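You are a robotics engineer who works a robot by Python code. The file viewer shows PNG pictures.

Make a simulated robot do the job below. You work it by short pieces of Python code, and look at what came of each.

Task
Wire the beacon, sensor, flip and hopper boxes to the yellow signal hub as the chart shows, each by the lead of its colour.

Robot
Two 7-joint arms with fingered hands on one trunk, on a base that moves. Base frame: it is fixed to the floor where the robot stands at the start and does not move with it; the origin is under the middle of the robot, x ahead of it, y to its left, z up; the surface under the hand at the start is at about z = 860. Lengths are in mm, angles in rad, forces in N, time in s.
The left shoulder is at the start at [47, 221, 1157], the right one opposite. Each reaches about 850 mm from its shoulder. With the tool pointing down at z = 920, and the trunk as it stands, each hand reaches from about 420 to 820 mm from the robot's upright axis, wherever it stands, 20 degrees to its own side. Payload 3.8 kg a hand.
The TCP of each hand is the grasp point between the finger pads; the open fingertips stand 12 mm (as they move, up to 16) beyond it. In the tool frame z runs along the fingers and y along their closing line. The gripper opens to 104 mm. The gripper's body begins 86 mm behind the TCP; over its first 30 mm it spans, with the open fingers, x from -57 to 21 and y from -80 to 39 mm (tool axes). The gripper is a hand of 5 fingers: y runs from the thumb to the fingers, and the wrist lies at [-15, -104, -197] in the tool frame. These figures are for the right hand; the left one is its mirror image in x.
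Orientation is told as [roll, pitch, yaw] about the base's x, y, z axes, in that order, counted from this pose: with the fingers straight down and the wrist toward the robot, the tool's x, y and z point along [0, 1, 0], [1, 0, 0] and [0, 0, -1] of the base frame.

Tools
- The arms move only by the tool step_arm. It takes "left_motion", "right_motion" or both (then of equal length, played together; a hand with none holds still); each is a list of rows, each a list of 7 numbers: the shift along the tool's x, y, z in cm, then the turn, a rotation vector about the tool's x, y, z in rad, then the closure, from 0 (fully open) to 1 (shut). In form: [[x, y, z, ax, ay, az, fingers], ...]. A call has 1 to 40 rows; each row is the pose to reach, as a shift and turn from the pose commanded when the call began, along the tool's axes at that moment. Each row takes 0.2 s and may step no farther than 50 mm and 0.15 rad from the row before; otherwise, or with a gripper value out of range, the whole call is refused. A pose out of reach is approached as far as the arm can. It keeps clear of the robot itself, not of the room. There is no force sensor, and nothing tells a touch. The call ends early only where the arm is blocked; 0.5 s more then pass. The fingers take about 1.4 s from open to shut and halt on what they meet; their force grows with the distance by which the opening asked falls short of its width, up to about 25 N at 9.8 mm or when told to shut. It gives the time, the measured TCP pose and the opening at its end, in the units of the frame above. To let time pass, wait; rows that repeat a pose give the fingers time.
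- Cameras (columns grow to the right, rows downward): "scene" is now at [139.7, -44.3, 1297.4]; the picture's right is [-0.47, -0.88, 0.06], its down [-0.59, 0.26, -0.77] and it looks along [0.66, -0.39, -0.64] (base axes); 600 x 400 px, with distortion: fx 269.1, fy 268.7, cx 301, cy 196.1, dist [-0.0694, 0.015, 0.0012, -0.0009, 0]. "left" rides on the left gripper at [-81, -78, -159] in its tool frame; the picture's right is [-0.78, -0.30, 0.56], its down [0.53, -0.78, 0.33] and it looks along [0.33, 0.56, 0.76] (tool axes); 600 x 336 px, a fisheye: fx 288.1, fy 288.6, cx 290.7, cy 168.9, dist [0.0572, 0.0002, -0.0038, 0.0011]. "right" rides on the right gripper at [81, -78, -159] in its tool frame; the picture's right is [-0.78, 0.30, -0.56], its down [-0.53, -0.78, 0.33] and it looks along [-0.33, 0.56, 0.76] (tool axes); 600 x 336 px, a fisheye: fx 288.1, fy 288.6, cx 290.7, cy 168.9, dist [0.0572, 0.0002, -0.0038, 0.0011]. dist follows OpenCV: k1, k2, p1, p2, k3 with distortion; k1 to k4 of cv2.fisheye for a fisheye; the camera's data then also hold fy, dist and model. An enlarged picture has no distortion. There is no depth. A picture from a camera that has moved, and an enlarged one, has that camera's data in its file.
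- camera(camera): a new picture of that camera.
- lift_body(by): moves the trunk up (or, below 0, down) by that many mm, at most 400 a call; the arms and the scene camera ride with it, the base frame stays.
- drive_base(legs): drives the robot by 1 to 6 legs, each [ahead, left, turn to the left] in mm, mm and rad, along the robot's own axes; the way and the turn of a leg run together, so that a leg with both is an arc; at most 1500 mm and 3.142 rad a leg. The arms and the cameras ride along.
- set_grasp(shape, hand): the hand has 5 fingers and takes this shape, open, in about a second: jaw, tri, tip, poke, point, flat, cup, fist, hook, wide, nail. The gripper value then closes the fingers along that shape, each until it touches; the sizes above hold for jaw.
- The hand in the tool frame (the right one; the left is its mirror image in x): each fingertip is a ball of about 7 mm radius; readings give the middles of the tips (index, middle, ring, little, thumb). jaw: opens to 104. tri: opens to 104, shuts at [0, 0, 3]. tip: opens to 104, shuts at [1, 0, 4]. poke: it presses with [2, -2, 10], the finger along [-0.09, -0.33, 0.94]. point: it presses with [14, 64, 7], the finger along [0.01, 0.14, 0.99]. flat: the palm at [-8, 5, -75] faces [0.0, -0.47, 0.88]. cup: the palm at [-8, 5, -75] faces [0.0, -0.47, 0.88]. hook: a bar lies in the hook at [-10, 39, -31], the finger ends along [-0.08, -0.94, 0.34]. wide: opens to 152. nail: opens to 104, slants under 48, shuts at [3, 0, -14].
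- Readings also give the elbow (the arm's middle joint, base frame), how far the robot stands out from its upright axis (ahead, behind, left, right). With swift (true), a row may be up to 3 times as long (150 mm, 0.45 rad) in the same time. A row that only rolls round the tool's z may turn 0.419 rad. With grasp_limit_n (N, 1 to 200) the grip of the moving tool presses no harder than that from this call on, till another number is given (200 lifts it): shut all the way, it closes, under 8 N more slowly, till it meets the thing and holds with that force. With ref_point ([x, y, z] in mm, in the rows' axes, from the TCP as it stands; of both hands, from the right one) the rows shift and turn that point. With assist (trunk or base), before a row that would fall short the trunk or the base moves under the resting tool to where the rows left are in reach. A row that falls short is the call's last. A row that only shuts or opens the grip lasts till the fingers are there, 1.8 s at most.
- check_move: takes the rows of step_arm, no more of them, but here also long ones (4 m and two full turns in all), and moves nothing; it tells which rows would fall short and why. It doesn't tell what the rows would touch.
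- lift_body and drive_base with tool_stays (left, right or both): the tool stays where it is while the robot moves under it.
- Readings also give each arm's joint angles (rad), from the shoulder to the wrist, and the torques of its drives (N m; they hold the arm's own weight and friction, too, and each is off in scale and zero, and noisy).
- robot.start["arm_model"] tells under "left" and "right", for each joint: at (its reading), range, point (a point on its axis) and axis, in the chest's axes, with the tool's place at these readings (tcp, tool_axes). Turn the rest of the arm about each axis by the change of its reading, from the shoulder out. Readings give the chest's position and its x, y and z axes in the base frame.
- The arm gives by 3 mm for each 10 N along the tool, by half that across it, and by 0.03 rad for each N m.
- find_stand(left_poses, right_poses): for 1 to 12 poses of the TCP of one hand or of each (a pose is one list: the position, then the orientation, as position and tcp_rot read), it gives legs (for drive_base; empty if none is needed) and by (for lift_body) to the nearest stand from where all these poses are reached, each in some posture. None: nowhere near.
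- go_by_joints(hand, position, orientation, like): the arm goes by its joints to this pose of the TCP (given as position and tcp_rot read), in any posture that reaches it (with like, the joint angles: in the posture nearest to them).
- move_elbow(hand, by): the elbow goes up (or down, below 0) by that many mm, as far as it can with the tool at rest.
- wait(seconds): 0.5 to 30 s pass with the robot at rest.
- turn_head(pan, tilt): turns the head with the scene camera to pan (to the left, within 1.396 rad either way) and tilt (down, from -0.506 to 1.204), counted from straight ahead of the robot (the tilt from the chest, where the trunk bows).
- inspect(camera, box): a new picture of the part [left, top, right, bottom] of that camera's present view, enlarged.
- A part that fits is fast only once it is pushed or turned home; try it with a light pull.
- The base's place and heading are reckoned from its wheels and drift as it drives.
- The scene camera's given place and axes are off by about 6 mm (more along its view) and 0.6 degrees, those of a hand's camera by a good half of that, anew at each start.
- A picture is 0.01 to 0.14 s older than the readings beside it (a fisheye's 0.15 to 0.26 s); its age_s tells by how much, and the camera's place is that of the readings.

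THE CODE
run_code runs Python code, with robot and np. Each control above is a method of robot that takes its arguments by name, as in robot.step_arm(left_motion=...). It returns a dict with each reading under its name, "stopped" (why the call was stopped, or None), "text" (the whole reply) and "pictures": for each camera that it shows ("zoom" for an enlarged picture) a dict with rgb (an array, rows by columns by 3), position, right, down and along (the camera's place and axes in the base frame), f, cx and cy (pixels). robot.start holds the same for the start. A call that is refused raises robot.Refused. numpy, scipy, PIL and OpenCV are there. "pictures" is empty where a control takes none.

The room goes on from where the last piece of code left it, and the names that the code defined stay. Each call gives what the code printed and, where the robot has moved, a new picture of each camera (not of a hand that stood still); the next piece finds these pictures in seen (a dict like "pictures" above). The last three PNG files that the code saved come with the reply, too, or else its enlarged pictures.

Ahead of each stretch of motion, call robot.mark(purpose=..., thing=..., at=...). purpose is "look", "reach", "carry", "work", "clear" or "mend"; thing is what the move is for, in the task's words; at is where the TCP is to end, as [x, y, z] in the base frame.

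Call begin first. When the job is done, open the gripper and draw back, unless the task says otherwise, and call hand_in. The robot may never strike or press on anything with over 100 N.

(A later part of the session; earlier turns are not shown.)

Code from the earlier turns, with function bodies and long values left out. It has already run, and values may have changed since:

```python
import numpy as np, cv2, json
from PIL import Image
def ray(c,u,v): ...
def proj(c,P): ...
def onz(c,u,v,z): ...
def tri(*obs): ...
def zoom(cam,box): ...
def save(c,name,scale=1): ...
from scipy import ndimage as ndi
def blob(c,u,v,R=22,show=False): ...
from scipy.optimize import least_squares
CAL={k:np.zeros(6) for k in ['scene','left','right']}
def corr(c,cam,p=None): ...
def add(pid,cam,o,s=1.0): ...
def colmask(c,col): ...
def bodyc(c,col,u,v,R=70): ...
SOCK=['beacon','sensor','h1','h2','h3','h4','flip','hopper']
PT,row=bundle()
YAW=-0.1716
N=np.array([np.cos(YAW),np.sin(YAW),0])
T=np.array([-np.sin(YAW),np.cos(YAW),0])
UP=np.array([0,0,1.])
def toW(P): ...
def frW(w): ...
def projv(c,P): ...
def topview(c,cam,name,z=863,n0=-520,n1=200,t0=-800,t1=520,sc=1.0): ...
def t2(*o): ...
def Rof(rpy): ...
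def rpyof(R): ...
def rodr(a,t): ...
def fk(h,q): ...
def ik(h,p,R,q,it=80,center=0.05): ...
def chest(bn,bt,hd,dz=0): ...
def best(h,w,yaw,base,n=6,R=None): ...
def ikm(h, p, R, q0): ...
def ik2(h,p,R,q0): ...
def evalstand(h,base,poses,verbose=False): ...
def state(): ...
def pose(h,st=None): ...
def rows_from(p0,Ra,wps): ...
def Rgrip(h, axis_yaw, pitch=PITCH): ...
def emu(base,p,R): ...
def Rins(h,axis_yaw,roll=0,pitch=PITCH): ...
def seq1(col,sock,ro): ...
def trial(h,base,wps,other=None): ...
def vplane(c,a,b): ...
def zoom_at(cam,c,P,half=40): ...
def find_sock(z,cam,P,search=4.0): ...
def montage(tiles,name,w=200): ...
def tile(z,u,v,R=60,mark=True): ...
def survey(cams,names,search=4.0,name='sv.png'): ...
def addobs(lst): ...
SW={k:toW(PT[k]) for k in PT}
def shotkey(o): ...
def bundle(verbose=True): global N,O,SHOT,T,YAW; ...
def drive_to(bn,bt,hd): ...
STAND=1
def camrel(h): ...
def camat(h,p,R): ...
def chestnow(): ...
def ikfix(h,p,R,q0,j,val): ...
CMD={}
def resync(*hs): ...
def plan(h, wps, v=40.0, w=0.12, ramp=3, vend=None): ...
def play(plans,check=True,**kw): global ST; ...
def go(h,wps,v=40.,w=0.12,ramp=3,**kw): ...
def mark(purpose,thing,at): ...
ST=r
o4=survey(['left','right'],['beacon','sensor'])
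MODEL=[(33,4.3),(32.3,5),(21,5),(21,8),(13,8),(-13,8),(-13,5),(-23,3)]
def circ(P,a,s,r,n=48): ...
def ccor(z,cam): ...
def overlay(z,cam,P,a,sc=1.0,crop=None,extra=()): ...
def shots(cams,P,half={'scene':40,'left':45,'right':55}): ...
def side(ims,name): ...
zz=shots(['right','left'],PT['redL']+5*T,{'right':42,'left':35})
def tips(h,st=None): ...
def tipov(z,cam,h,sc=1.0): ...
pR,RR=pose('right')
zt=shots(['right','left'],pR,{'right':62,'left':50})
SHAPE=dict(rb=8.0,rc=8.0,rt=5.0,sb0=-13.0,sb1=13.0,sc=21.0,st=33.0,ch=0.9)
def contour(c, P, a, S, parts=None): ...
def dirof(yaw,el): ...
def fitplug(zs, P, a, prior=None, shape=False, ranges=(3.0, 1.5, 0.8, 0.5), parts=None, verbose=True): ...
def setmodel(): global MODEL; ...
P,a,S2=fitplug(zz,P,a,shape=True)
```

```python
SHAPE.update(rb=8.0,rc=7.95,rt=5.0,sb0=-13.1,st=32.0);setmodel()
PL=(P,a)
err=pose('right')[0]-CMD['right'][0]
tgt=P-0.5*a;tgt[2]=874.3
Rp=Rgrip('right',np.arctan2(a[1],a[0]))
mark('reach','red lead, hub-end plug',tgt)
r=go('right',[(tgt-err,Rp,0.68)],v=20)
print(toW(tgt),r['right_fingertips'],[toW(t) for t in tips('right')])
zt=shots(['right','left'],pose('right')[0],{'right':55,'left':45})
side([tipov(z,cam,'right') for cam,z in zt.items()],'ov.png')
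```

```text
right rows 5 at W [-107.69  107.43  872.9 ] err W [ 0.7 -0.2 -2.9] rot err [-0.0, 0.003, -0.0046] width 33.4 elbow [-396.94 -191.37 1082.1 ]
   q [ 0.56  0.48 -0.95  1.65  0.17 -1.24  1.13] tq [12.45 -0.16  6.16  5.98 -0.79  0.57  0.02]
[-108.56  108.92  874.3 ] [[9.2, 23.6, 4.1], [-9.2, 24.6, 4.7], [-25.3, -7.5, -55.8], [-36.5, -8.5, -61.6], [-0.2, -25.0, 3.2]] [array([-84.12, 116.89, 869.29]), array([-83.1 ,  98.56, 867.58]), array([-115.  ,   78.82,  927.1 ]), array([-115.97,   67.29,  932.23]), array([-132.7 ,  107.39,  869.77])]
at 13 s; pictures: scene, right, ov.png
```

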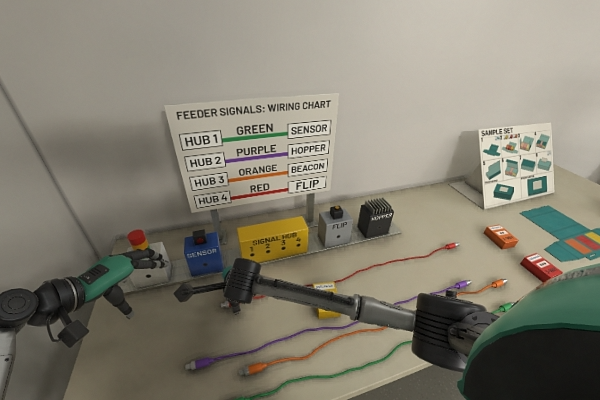

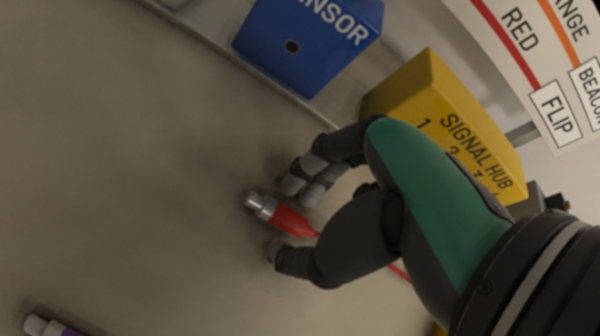

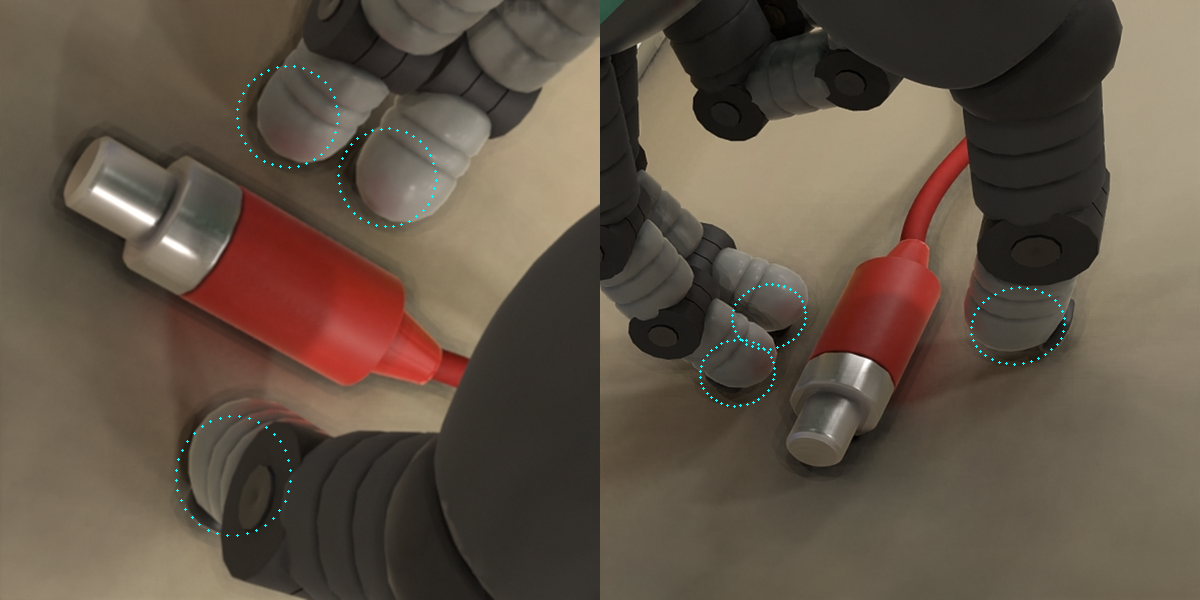

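```python
for cam in zt: fitplug({cam:zt[cam]},*PL)
o5=survey(['right'],['sensor','beacon']);addobs(o5)
def grip(h,g,n=1,**kw):
    return play({h:[(CMD[h][0],CMD[h][1],g)]*n},check=False,**kw)
r=grip('right',1.0)
print(r['right_fingertips'])
zt=shots(['right','left'],pose('right')[0]+8*T,{'right':50,'left':45})
P,a,_=fitplug(zt,*PL)
def intool(h,P,a):
    p,R=pose(h);return R.T@(P-p),R.T@a
print(intool('right',P,a))
side([overlay(z,cam,P,a) for cam,z in zt.items()],'ov.png')
```

```text
right inliers 86 of 86; W [-107.55  109.52  871.46] yaw-YAW 1.578 el 0.013 {}
left inliers 85 of 86; W [-107.51  106.9   869.46] yaw-YAW 1.565 el -0.005 {}
right sensor d mm [ 0.2  -0.41] r 5.50 rms 0.07 sc 42 px/mm 10.7 
right rows 1 at W [-107.24  107.71  873.2 ] err W [ 1.16  0.09 -2.6 ] rot err [-0.0, 0.003, -0.0046] width 7.9 elbow [-397.5  -192.18 1078.7 ]
   q [ 0.56  0.48 -0.95  1.65  0.17 -1.24  1.13] tq [11.74  1.1   6.45  6.   -0.7   0.36 -0.05]
[[7.1, 10.7, 3.9], [-10.1, 10.8, 3.3], [-24.1, -7.2, -60.0], [-36.1, -6.4, -67.7], [0.3, -12.9, 3.5]]
right inliers 46 of 86; left inliers 70 of 86; W [-109.18  107.75  870.84] yaw-YAW 1.531 el -0.025 {}
(array([-0.1 , -1.94,  2.37]), array([1.  , 0.04, 0.08]))
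at 15 s; pictures: scene, right, sv.png, ov.png
```

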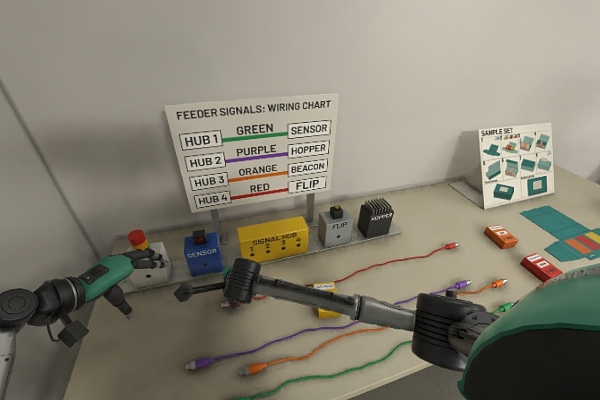

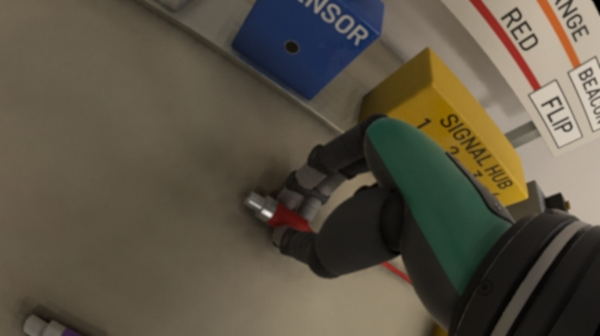

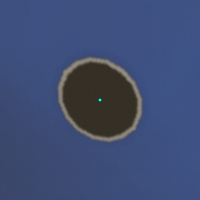

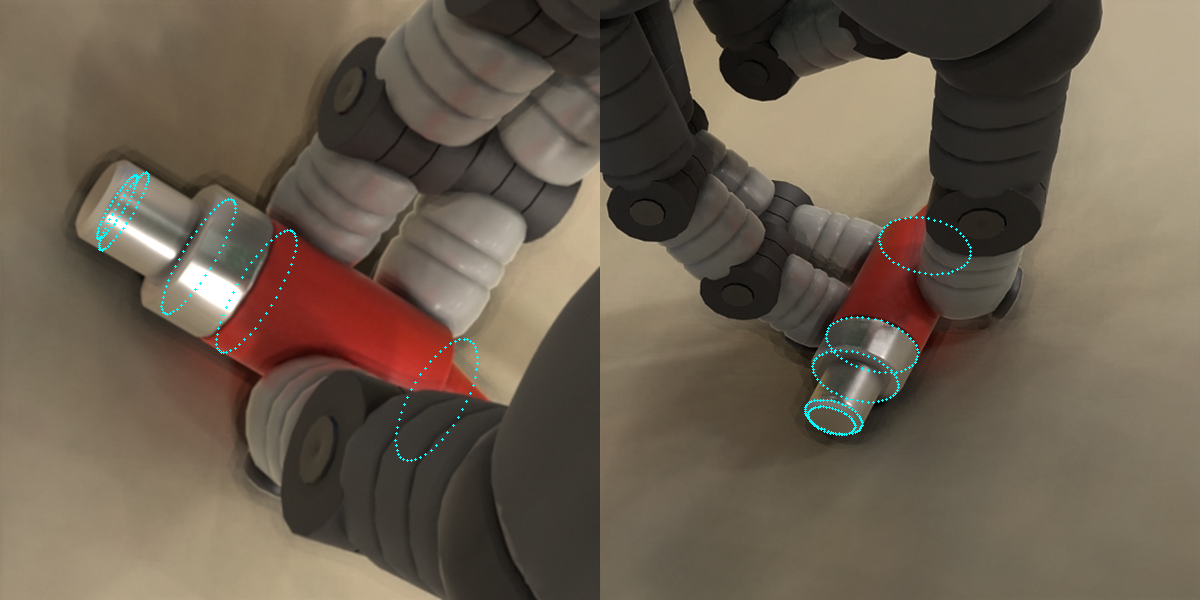

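```python
P1,a1,_=fitplug({'right':zt['right']},*PL,ranges=(2,1,.6,.4));print(intool('right',P1,a1))
P2,a2,_=fitplug({'left':zt['left']},P,a,ranges=(2,1,.6,.4));print(intool('right',P2,a2))
P,a,_=fitplug(zt,P1,a1,ranges=(1.5,1,.6,.4));print(intool('right',P,a))
side([overlay(z,cam,P,a) for cam,z in zt.items()],'ov.png')
```

```text
right inliers 41 of 86; W [-109.04  109.69  871.79] yaw-YAW 1.559 el -0.011 {}
(array([ 1.89, -1.79,  1.53]), array([1.  , 0.01, 0.07]))
left inliers 74 of 86; W [-109.11  107.54  870.68] yaw-YAW 1.528 el -0.029 {}
(array([-0.32, -1.86,  2.51]), array([1.  , 0.04, 0.09]))
right inliers 49 of 86; left inliers 71 of 86; W [-109.16  107.75  870.81] yaw-YAW 1.531 el -0.024 {}
(array([-0.11, -1.92,  2.4 ]), array([1.  , 0.04, 0.08]))
at 15 s; pictures: ov.png
```

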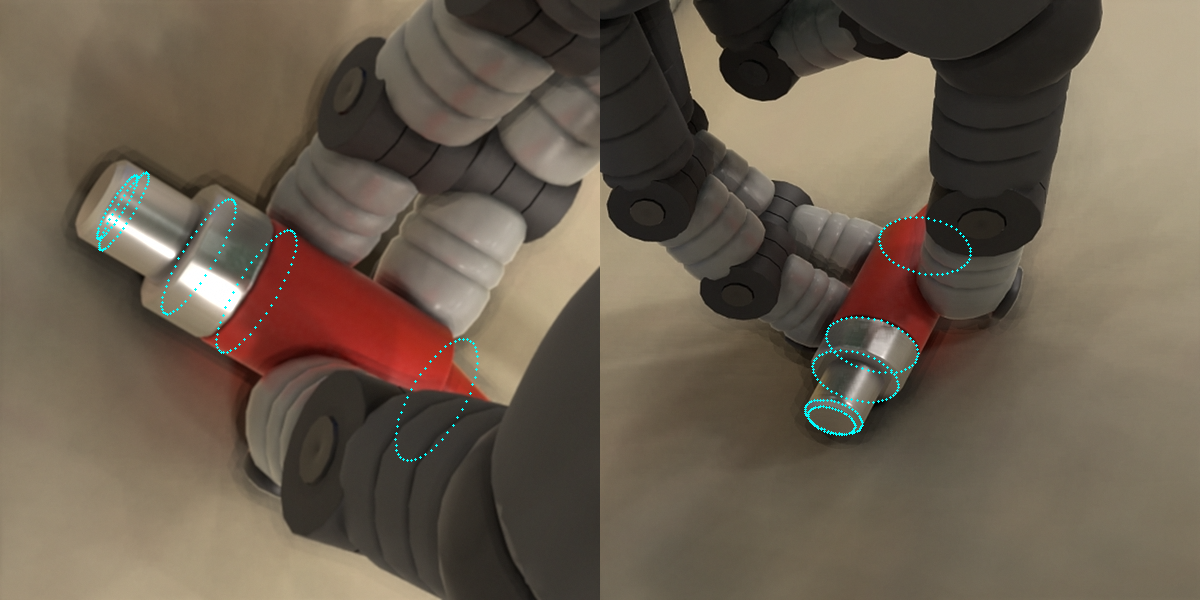

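```python
def edgescore(z,cam,P,a,L=None,parts=None):
    c=ccor(z,cam)
    if L is None: L=labim(z)
    pts,tan,lab=contour(c,P,a,SHAPE,parts);uv=np.array(projv(c,pts)).T;t=np.array(projv(c,pts+0.1*tan)).T-uv
    nr=np.c_[-t[:,1],t[:,0]];nr/=np.linalg.norm(nr,axis=1)[:,None]+1e-12
    return uv,nr,lab
def labim(z,s=1.5): return ndi.gaussian_filter(cv2.cvtColor(z['rgb'].astype(np.uint8),cv2.COLOR_RGB2LAB).astype(float)*[0.7,1,1],(s,s,0))
def coarse(z,cam,P,a,rng=5.0,parts=None):
    c=ccor(z,cam);L=labim(z,2.0);k=c['f']/((P-c['position'])@c['along']);best_=(-1,)
    d=P-c['position'];d/=np.linalg.norm(d);sd_=np.cross(d,a);sd_/=np.linalg.norm(sd_)
    S=int(rng*k);du,dv=np.meshgrid(np.arange(-S,S+1,2),np.arange(-S,S+1,2))
    for rot in (-0.09,-0.06,-0.03,0,0.03,0.06,0.09):
        a2=rodr(d,rot)@a;uv,nr,lab=edgescore(z,cam,P,a2,L,parts);w=np.where(np.isin(lab,['seam','end']),1.5,1.0)
        def sm(o): return np.stack([ndi.map_coordinates(L[...,i],[uv[:,1]+o*nr[:,1]+dv[...,None],uv[:,0]+o*nr[:,0]+du[...,None]],order=1,mode='nearest') for i in range(3)],-1)
        g=(np.minimum(np.linalg.norm(sm(2)-sm(-2),axis=-1),14)*w).mean(-1);i=np.unravel_index(g.argmax(),g.shape)
        if g[i]>best_[0]: best_=(g[i],a2,du[i],dv[i])
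    u,v=proj(c,P);o,dd=ray(c,u+best_[2],v+best_[3])
    return o+dd*np.linalg.norm(P-o),best_[1]
def fit1(z,cam,P,a,prior=None,rng=5.0,parts=None):
    P,a=coarse(z,cam,P,a,rng,parts);return fitplug({cam:z},P,a,prior=prior,ranges=(1.0,.6,.4),parts=parts)[:2]
P1,a1=fit1(zt['right'],'right',*PL);print(intool('right',P1,a1))
P2,a2=fit1(zt['left'],'left',*PL);print(intool('right',P2,a2))
side([overlay(zt['right'],'right',P1,a1),overlay(zt['left'],'left',P2,a2)],'ov.png')
```

```text
right inliers 74 of 86; W [-108.51  110.73  869.76] yaw-YAW 1.541 el -0.009 {}
(array([ 2.8 , -1.26,  3.61]), array([1.  , 0.03, 0.07]))
left inliers 72 of 86; W [-109.09  107.61  870.69] yaw-YAW 1.531 el -0.026 {}
(array([-0.25, -1.85,  2.5 ]), array([1.  , 0.04, 0.09]))
at 15 s; pictures: ov.png
```

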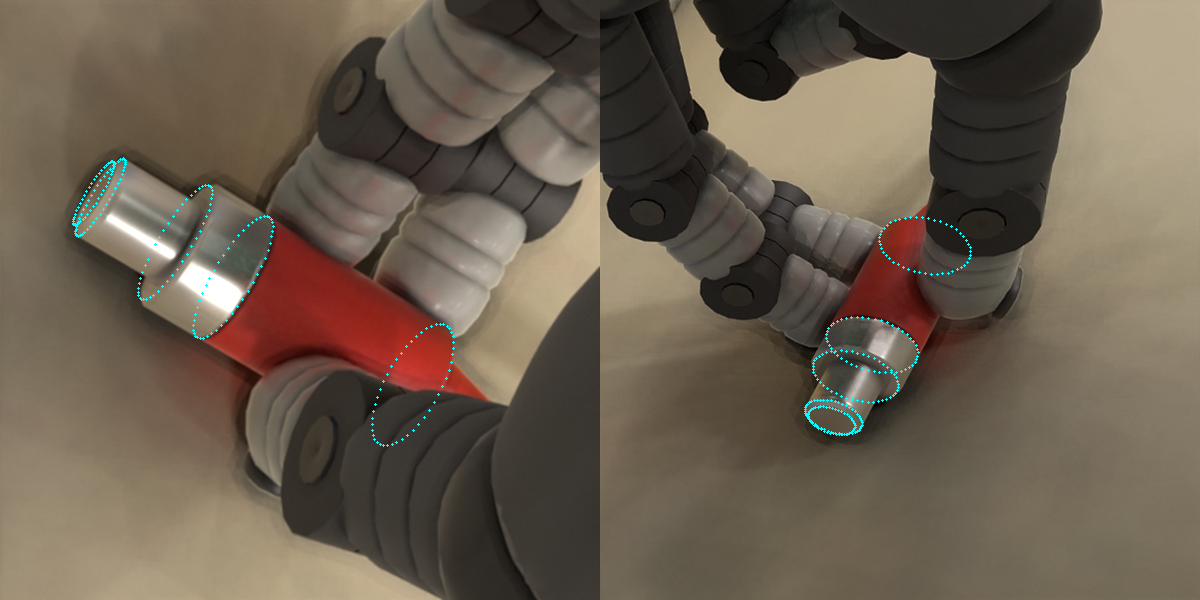

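```python
INH=intool('right',P1,a1)
def Ralign(h,a_t,roll=0.0,axis=None):
    # hand orientation that points the held plug (a_t in the tool frame) along N
    axis=N if axis is None else axis
    R=Rins(h,YAW,roll);d=R@a_t;ax=np.cross(d,axis)
    return rodr(ax/np.linalg.norm(ax),np.arcsin(np.linalg.norm(ax)))@R
Ri=Ralign('right',INH[1])
mark('carry','red lead plug to hub socket 4',PT['h4']-23*N)
Rm=Rgrip('right',YAW+0.8)
r=go('right',[(frW([-110,104,935]),Rp,1),(frW([-130,10,950]),Rm,1),(frW([-128,-88,925]),Ri,1)],v=35)
```

```text
right rows 16 at W [-126.62  -89.69  926.3 ] err W [ 1.38 -1.69  1.3 ] rot err [-0.0009, 0.0026, -0.0031] width 7.3 elbow [-362.09 -244.2  1150.3 ]
   q [ 0.83  0.72 -1.11  1.65  0.57 -2.01  2.46] tq [13.07  2.25  7.    3.54 -0.48 -0.48 -0.04]
at 19 s; pictures: scene, right
```

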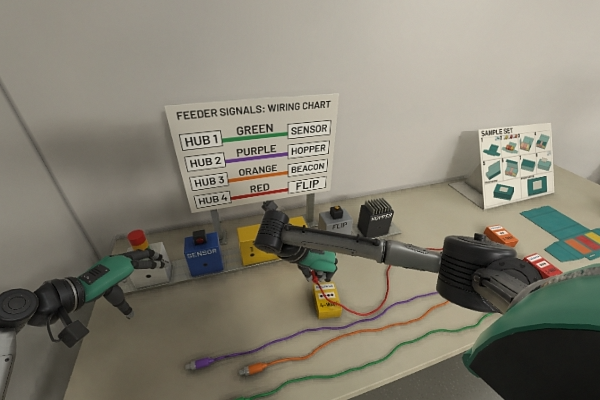

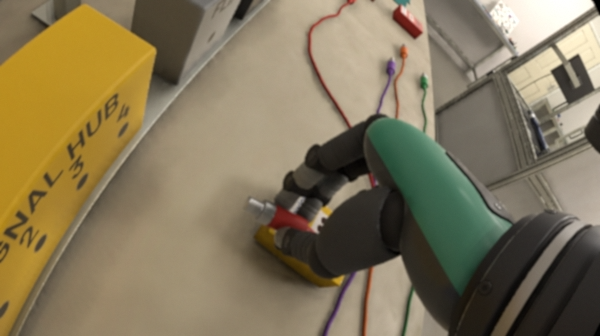

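```python
o6=survey(['right','left'],['h1','h2','h3','h4','flip'],search=7);addobs(o6);bundle()
def plugnow(h,cams,inh,half={'scene':30,'left':30,'right':50},prior=None):
    p,R=pose(h);P0,a0=p+R@inh[0],R@inh[1]
    hf=dict(half);hf[h]=50
    zt=shots(cams,P0+9*a0,hf);out={};ims=[]
    for cam,z in zt.items():
        print(cam,end=': ');P,a=fit1(z,cam,P0,a0);out[cam]=(P,a);print('    in tool',intool(h,P,a),'tip W',toW(P+32*a));ims.append(overlay(z,cam,P,a,extra=[PT[k] for k in SOCK]))
    side(ims,'ov.png');return out,zt
out,zt=plugnow('right',['right','left'],INH)
save(zoom('scene',[270,230,430,340]),'sc.png')
```

```text
right h2 d mm [-1.88 -0.41] r 5.67 rms 0.07 sc 56 px/mm 11.7 
right h3 d mm [-1.79 -0.34] r 5.68 rms 0.08 sc 41 px/mm 14.0 
right h4 d mm [-1.84 -0.29] r 5.69 rms 0.07 sc 43 px/mm 13.0 
right flip d mm [-1.94 -0.01] r 5.58 rms 0.08 sc 43 px/mm 9.3 
left h1 d mm [ 0.4  -0.52] r 5.54 rms 0.05 sc 58 px/mm 6.1 
left h2 d mm [ 0.31 -0.61] r 5.53 rms 0.05 sc 66 px/mm 5.9 
left h3 d mm [ 0.3  -0.76] r 5.56 rms 0.04 sc 56 px/mm 5.7 
left h4 d mm [ 0.28 -0.89] r 5.58 rms 0.03 sc 60 px/mm 5.5 
cal
 [[ 0.66 -2.27  1.6  -4.58  1.97 -9.45]
 [-0.05  0.26  1.68  3.07 -4.34  2.31]
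 [-2.33  1.29 -2.93  1.82  4.03  2.06]] 
sd
 [[1.37 2.01 1.33 2.34 2.06 1.58]
 [1.3  1.25 1.51 2.29 2.07 1.8 ]
 [1.08 0.85 1.41 2.06 2.06 1.62]]
stands {0: [724.7267, -296.1816, -0.1734], 1: [725.4788, -296.695, -0.1743]} sd [0.64 0.6  2.29] z [908.98 872.15] [1.57 1.73] rms obs 0.23 max 0.7
shot rms [0.3  0.09 0.24 0.9  0.86 0.44]
right: right inliers 67 of 86; W [-126.42  -87.66  921.8 ] yaw-YAW 0.072 el -0.012 {}
    in tool (array([ 0.77, -1.48,  4.56]), array([ 1.  , -0.05,  0.08])) tip W [-94.5  -85.35 921.43]
at 19 s; pictures: sv.png, ov.png, sc.png
```

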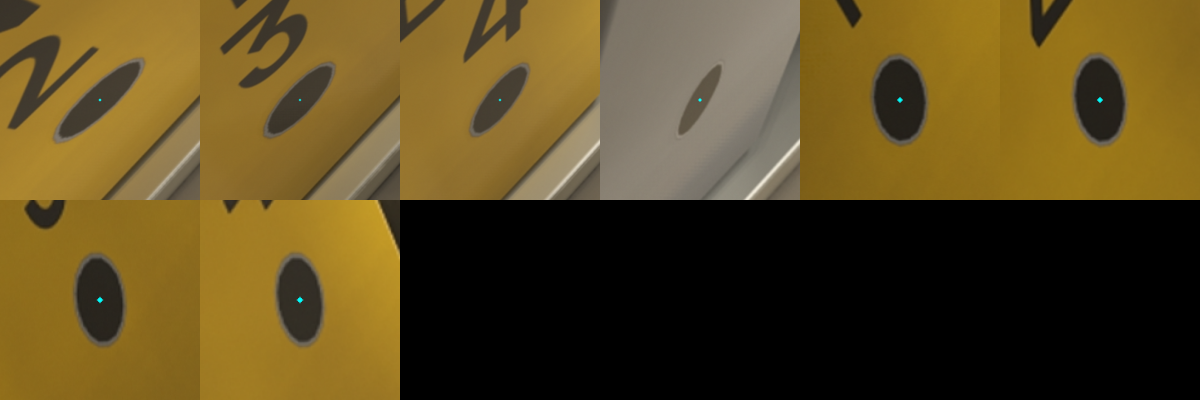

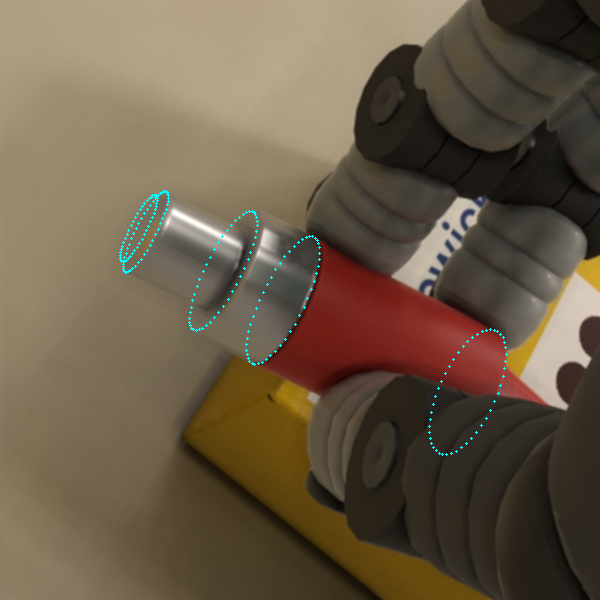

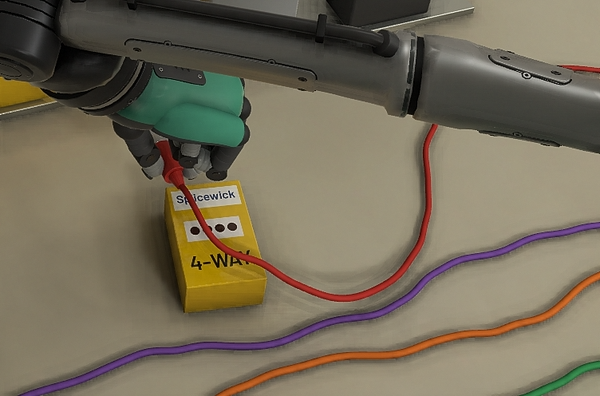

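```python
def aim(h,P,a,sock,gap,dt=0,dz=0,turn=True):
    # commanded pose that takes the plug (now at P,a) to have its tip `gap` before the socket
    p,R=CMD[h];tip=P+32*a
    ax=np.cross(a,N);D=rodr(ax/(np.linalg.norm(ax)+1e-12),np.arcsin(np.linalg.norm(ax))*turn)
    goal=PT[sock]-gap*N+dt*T+dz*UP
    return goal+D@(p-tip),D@R
P,a=out['right'];INH=intool('right',P,a)
p1,R1=aim('right',P,a,'h4',7)
mark('carry','red lead plug to hub socket 4',p1)
r=go('right',[(p1-35*N+3*UP,R1,1),(p1,R1,1)],v=25)
out,zt=plugnow('right',['right','left','scene'],INH)
print(SW['h4'])
```

```text
right rows 6 at W [-39.8  -87.53 908.9 ] err W [ 1.62  0.   -3.27] rot err [0.0011, 0.0012, 0.0021] width 7.4 elbow [-327.05 -179.25 1156.9 ]
   q [ 0.96  0.5  -1.1   1.14  0.5  -1.85  2.31] tq [15.69  2.23  6.39  4.1  -0.8  -0.24  0.09]
right: right inliers 50 of 86; W [-39.47 -85.81 905.19] yaw-YAW 0.004 el -0.005 {}
    in tool (array([-0.03, -1.73,  3.73]), array([ 1.  , -0.04,  0.08])) tip W [ -7.47 -85.69 905.03]
left: left inliers 62 of 78; W [-39.25 -91.01 907.12] yaw-YAW 0.010 el -0.006 {}
    in tool (array([0.55, 3.45, 1.83]), array([ 1.  , -0.05,  0.08])) tip W [ -7.25 -90.69 906.94]
scene: scene inliers 41 of 78; W [-29.03 -90.49 896.89] yaw-YAW -0.018 el 0.100 {}
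    in tool (array([ 9.89,  2.54, 12.83]), array([ 1.  , -0.02, -0.02])) tip W [  2.8  -91.06 900.09]
[ -0.  -87.9 909. ]
at 20 s; pictures: scene, right, ov.png
```

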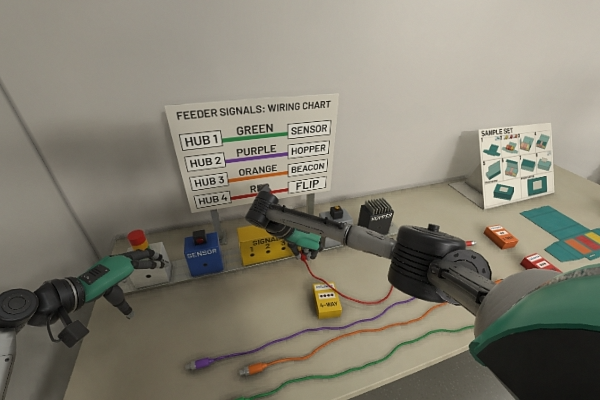

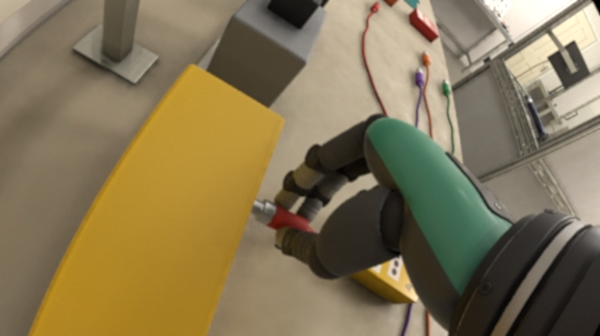

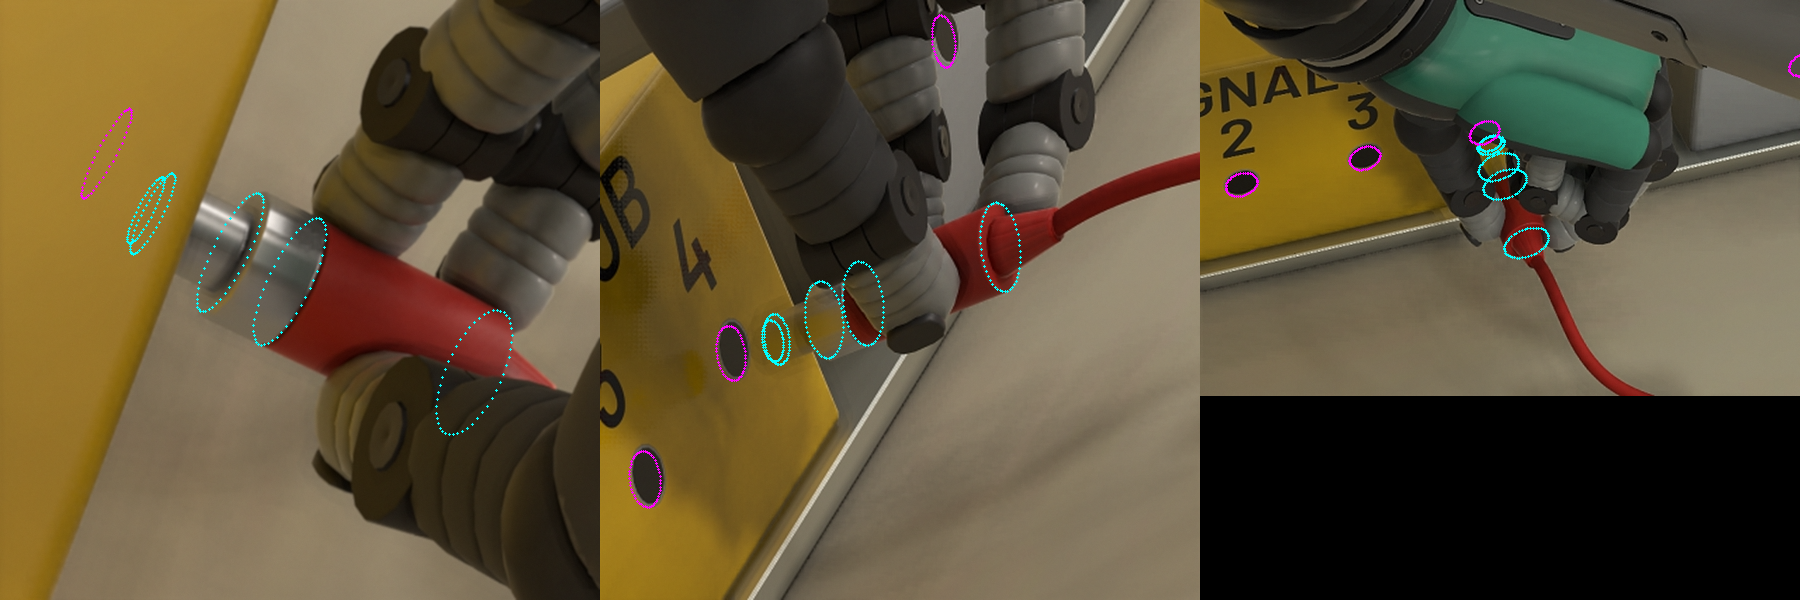

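```python
print(ST['chest position'],ST['left_position'],ST['left_tcp_rot'],ST['right_fingertips'])
o7=survey(['left','scene'],['h1','h2','h3','h4'],search=3)
zs=shots(['left','scene'],PT['h4']-25*N,{'left':24,'scene':24})
print({k:v['f'] for k,v in zs.items()})
save(zs['left'],'l.png',1.6);save(zs['scene'],'s.png',1.6)
```

```text
[105.0, -79.6, 1304.6] [688.7, -2.6, 962.6] [-0.027, -0.43, -0.904] [[9.0, 10.1, 3.9], [-10.1, 10.8, 3.3], [-25.3, -3.8, -64.9], [-37.5, -6.4, -70.0], [-1.5, -13.5, 2.7]]
left h1 d mm [ 0.64 -0.56] r 5.55 rms 0.03 sc 58 px/mm 6.1 
left h2 d mm [ 0.59 -0.65] r 5.55 rms 0.04 sc 62 px/mm 5.9 
left h3 d mm [ 0.6  -0.77] r 5.53 rms 0.05 sc 49 px/mm 5.7 
left h4 d mm [ 0.61 -0.89] r 5.52 rms 0.04 sc 41 px/mm 5.5 
scene h1 d mm [ 0.11 -0.69] r 5.59 rms 0.01 sc 53 px/mm 2.2 
scene h2 d mm [-0.13 -0.84] r 5.57 rms 0.03 sc 61 px/mm 2.1 
scene h3 d mm [-0.19 -0.81] r 5.53 rms 0.05 sc 54 px/mm 2.1 
scene h4 d mm [-4.08  1.65] r 5.02 rms 0.31 sc 1 px/mm 2.1 BAD
{'left': 2238.2, 'scene': 2676.5}
at 20 s; pictures: sv.png, l.png, s.png
```

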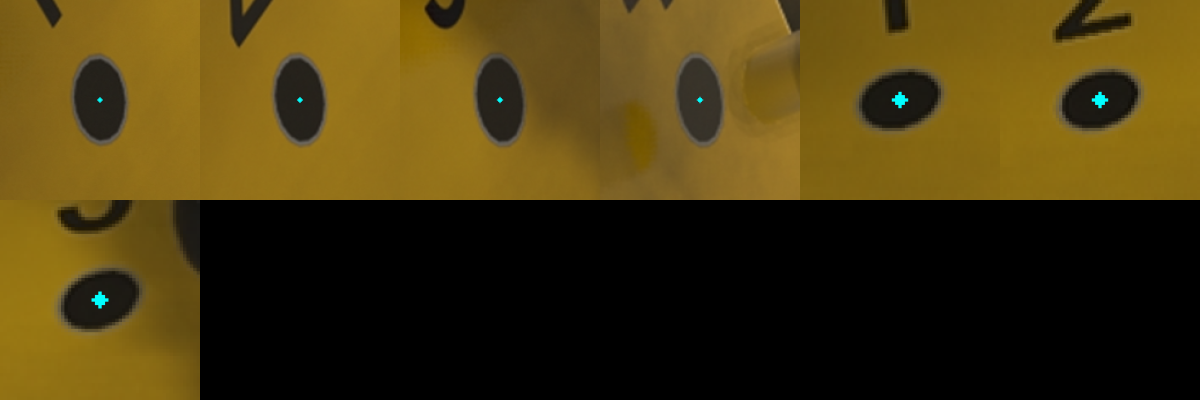

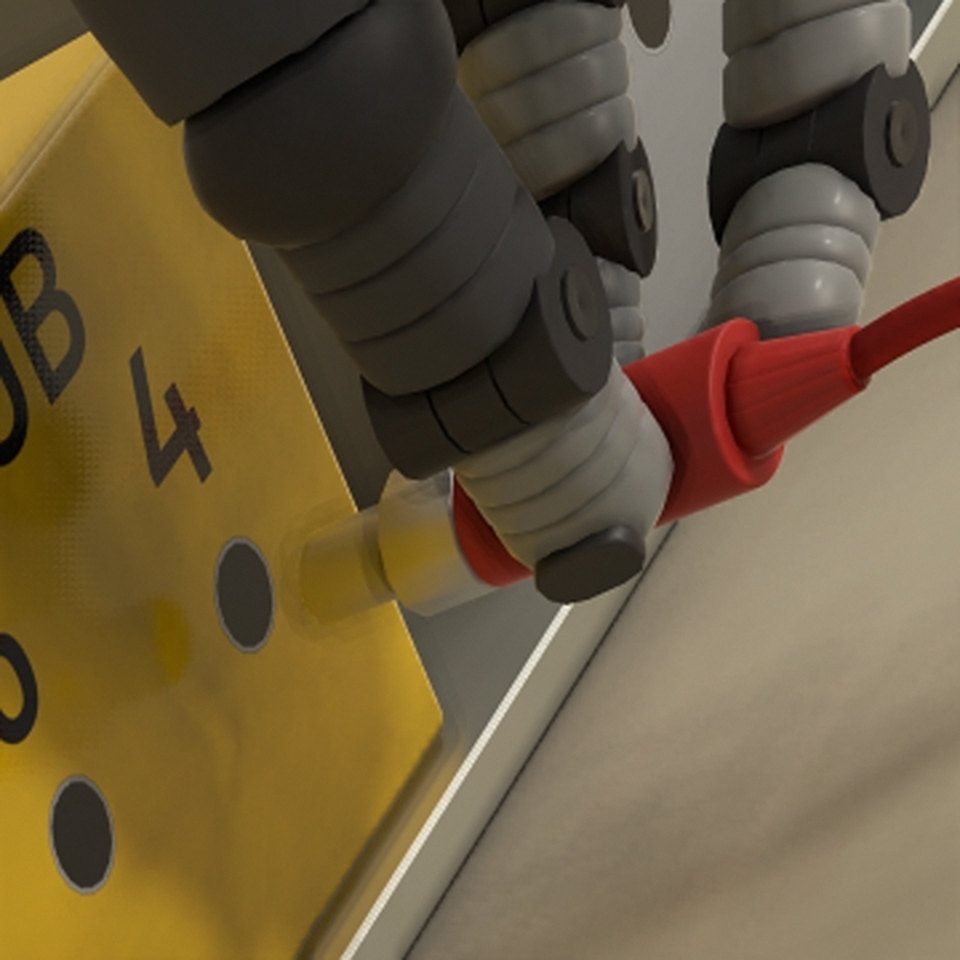

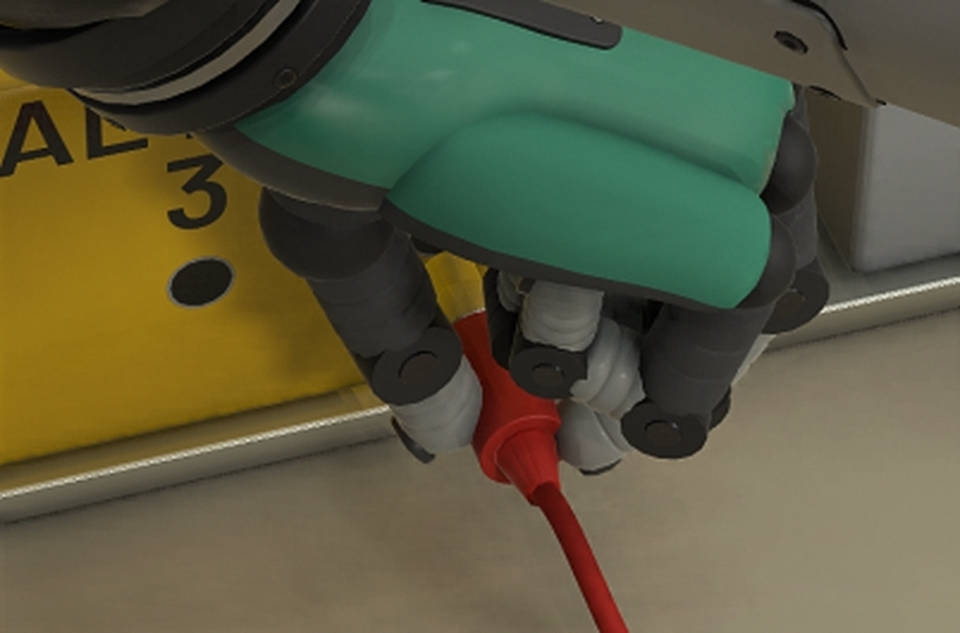

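```python
addobs(o7);bundle(False)
_old=contour
def contour(c,P,a,S,parts=None):
    pts,tan,lab=_old(c,P,a,S,None)
    e=c['position']-P;ea=e@a;ep=e-ea*a;e1=ep/np.linalg.norm(ep);e2=np.cross(a,e1)
    if ea<S['sb0']-20:
        t=np.linspace(np.pi-1.3,np.pi+1.3,12)[:,None]
        pts=np.r_[pts,P+S['sb0']*a+S['rb']*(np.cos(t)*e1+np.sin(t)*e2)];tan=np.r_[tan,-np.sin(t)*e1+np.cos(t)*e2];lab=np.r_[lab,['rear']*12]
    if parts: m=np.isin(lab,parts);pts,tan,lab=pts[m],tan[m],lab[m]
    return pts,tan,lab
zall={'right':zt['right'],'left':zs['left'],'scene':zs['scene']}
def sight(cam,z,P,a,parts=None,rng=3.5):
    # fit in one picture with the distance held; returns the rays to the plug's middle and tip
    c=ccor(z,cam);d0=np.linalg.norm(P-c['position']);a0=a.copy();dv=(P-c['position'])/d0
    pr=lambda Q,b:np.r_[(np.linalg.norm(Q-c['position'])-d0)/0.5,(b-a0)@dv/0.01]
    Q,b=fit1(z,cam,P,a,prior=pr,rng=rng,parts=parts);return c['position'],Q,b
def fuse(S,sig,prior=None):
    # S: cam->(eye,P,a)
    P0=np.mean([s[1] for s in S.values()],0);a0=np.mean([s[2] for s in S.values()],0)
    def res(x):
        P,a=x[:3],dirof(x[3],x[4]);r=[]
        for cam,(e,Q,b) in S.items():
            d=(Q-e)/np.linalg.norm(Q-e);n=np.cross(d,b);n/=np.linalg.norm(n);m=np.cross(n,d)
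            r+=[(P+8*a-Q-8*b)@n/sig[cam],(P-Q)@m/sig[cam],a@n/(0.012 if cam!='scene' else 0.03)]
        r+=list((a-a0)/0.1)
        if prior: r+=list(prior(P,a))
        return np.array(r)
    s=least_squares(res,np.r_[P0,np.arctan2(a0[1],a0[0]),np.arcsin(a0[2])]);print('fuse resid',np.round(s.fun,1))
    return s.x[:3],dirof(s.x[3],s.x[4])
P0,a0=out['right']
S={cam:sight(cam,z,P0,a0,parts=None if cam=='left' else ['body','collar','seam','rear']) for cam,z in zall.items()}
P,a=fuse(S,{'right':0.7,'left':0.3,'scene':0.4})
print('tip',toW(P+32*a),'dir',np.array([N,T,UP])@a*100,'socket',SW['h4'],'in tool',intool('right',P,a))
side([overlay(z,cam,P,a,extra=[PT['h4']]) for cam,z in zall.items()],'ov.png')
```

```text
right inliers 44 of 60; W [-39.35 -85.76 905.16] yaw-YAW 0.004 el -0.005 {}
left inliers 59 of 90; W [-40.21 -87.62 907.92] yaw-YAW 0.001 el -0.009 {}
scene inliers 24 of 64; W [-38.43 -87.23 906.3 ] yaw-YAW -0.053 el 0.009 {}
fuse resid [ 3.2 -2.1  0.5 -0.8  1.2  0.1 -0.5 -0.5 -1.7  0.   0.1 -0.1]
tip [ -8.12 -87.09 907.58] dir [99.99 -0.61 -1.18] socket [ -0.   -87.9  908.92] in tool (array([-0.48, -0.67,  0.91]), array([ 1.  , -0.03,  0.09]))
at 20 s; pictures: ov.png
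```

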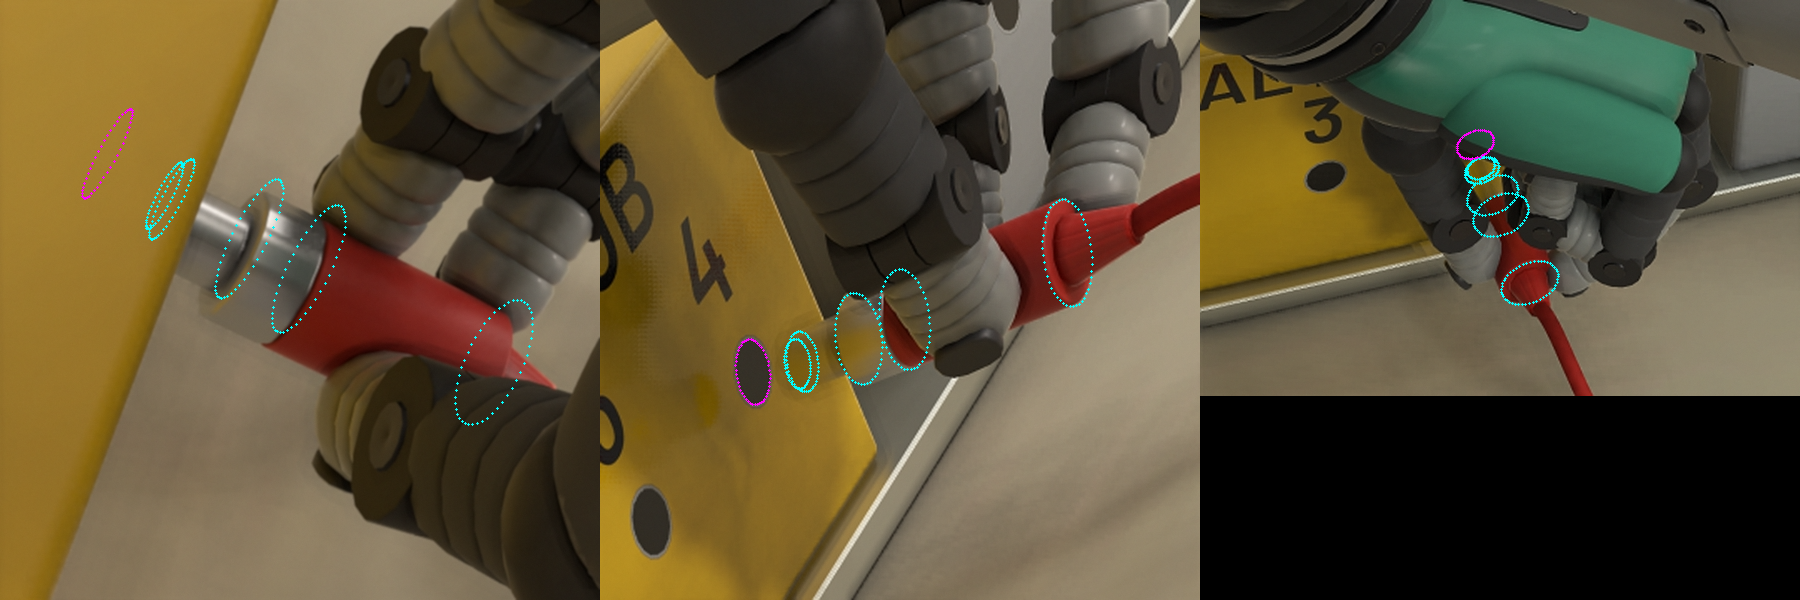

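```python
P,a=fuse(S,{'right':3.0,'left':0.3,'scene':0.4})
print('tip',toW(P+32*a),'dir',np.array([N,T,UP])@a*100,'socket',SW['h4'],'in tool',intool('right',P,a))
side([overlay(zall[cam],cam,P,a,sc=1.5,extra=[PT['h4']]) for cam in ['left','scene']],'ov.png')
for cam in ['left','scene']:
    d=PT['h4']-ccor(zall[cam],cam)['position'];print(cam,np.array([N,T,UP])@d/np.linalg.norm(d))
```

```text
fuse resid [ 0.8 -0.6  0.7  0.2  0.4 -0.2 -0.  -0.6 -1.6  0.   0.  -0.2]
tip [ -8.4  -87.35 907.71] dir [99.98 -1.12 -1.71] socket [ -0.   -87.9  908.92] in tool (array([-0.73, -0.57,  0.59]), array([ 0.99, -0.03,  0.1 ]))
left [ 0.48 -0.81 -0.33]
scene [ 0.68 -0.22 -0.7 ]
at 20 s; pictures: ov.png
```

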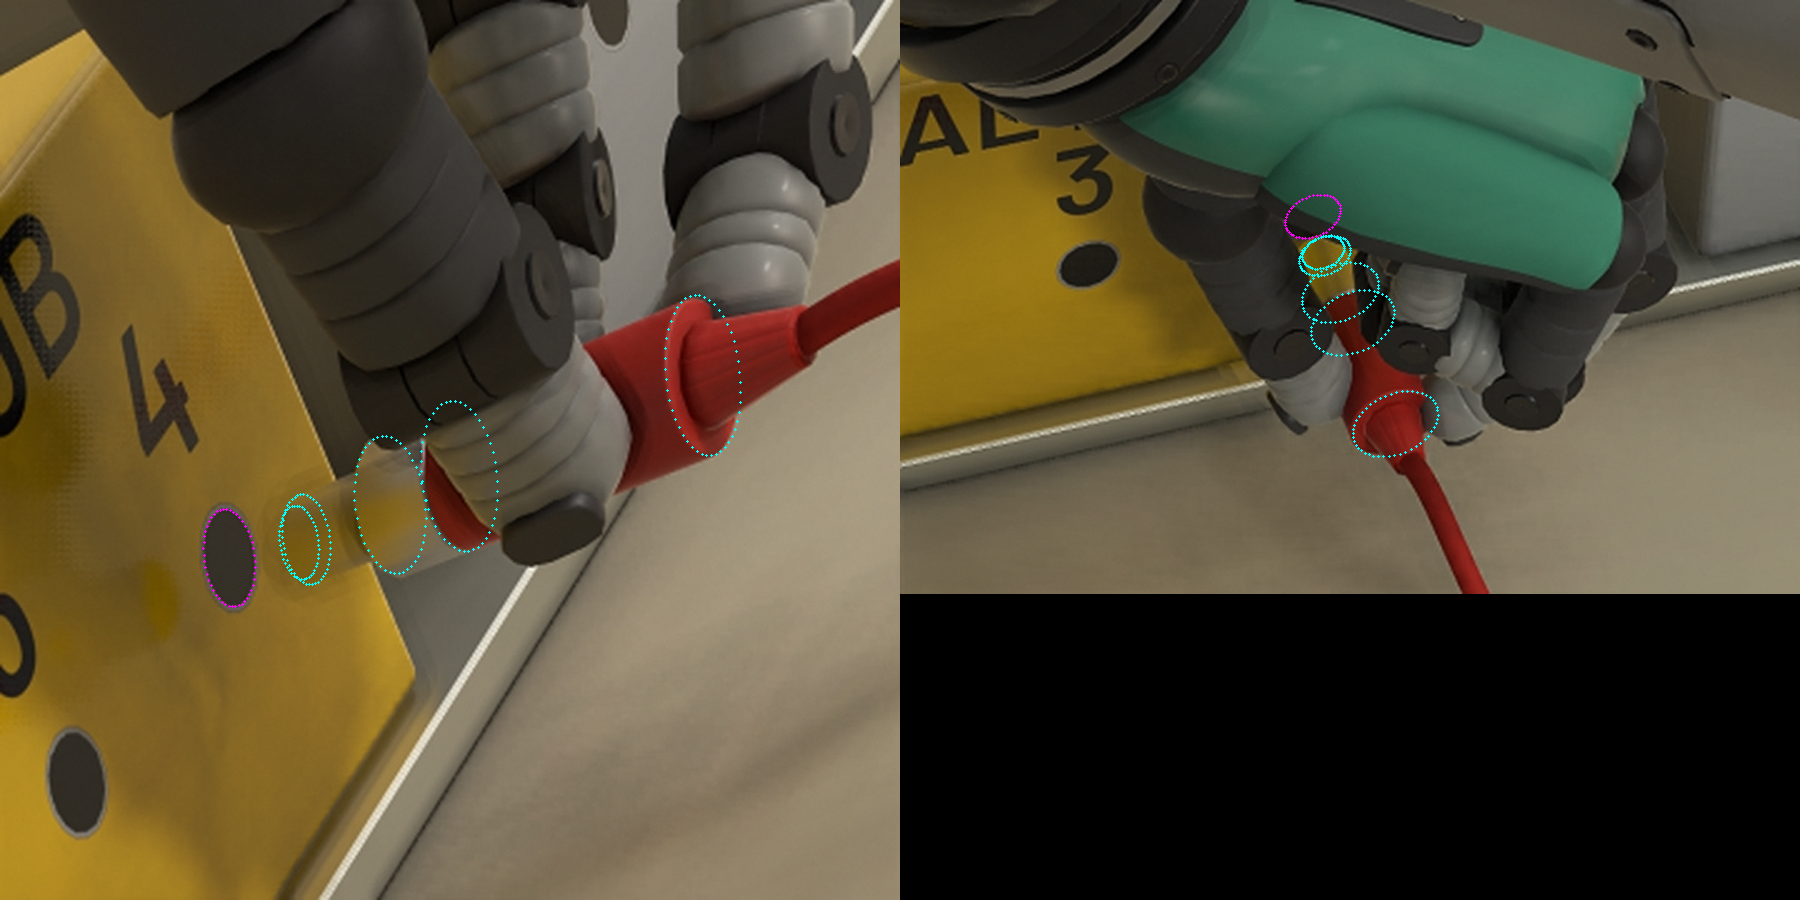

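```python
INH=intool('right',P,a)
def slide(h,P,a,sock,gaps,turn=True,**kw):
    pl=[(*aim(h,P,a,sock,g,turn=turn,**kw),1.0) for g in gaps]
    mark('work','push the plug into '+sock,pl[-1][0])
    return play({h:pl})
r=slide('right',P,a,'h4',[6,3.5,1,-1.5,-4])
def look(h,sock,cams,P,a,name='ov.png',sig=None):
    zs=shots(cams,P+12*a,{'left':24,'scene':24,'right':28})
    S={cam:sight(cam,z,P,a,parts=['body','collar','seam','rear']) for cam,z in zs.items()}
    if len(S)>1: P,a=fuse(S,{'right':0.3,'left':0.3,'scene':0.4})
    else: _,P,a=list(S.values())[0]
    print('tip - socket',toW(P+32*a)-SW[sock],'dir%',np.array([N,T,UP])@a*100,'in tool',intool(h,P,a))
    side([overlay(z,cam,P,a,sc=1.4,extra=[PT[sock]]) for cam,z in zs.items()],name);side([z['rgb'].astype(np.uint8) for z in zs.values()],'raw.png')
    return P,a
P,a=look('right','h4',['left','scene'],PT['h4']-28*N,N)
```

```text
right rows 5 at W [-31.85 -89.14 911.7 ] err W [-2.82 -0.63 -1.12] rot err [-0.0025, 0.0015, -0.0021] width 7.4 elbow [-321.02 -173.49 1157.6 ]
   q [ 0.98  0.48 -1.11  1.1   0.49 -1.83  2.3 ] tq [17.67  1.64  6.85  3.73 -1.54  0.97  0.27]
left inliers 36 of 64; W [-30.74 -88.69 907.11] yaw-YAW 0.015 el -0.049 {}
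scene inliers 28 of 64; W [-28.67 -87.34 908.18] yaw-YAW -0.090 el 0.036 {}
fuse resid [ 1.7  2.3 -0.4  0.2 -3.8 -0.5 -0.2 -0.7 -0.9]
tip - socket [ 0.9  -2.77 -3.88] dir% [ 98.94 -10.49 -10.  ] in tool (array([ 0.69, -1.87,  3.54]), array([0.98, 0.07, 0.19]))
at 22 s; pictures: scene, right, ov.png, raw.png
```

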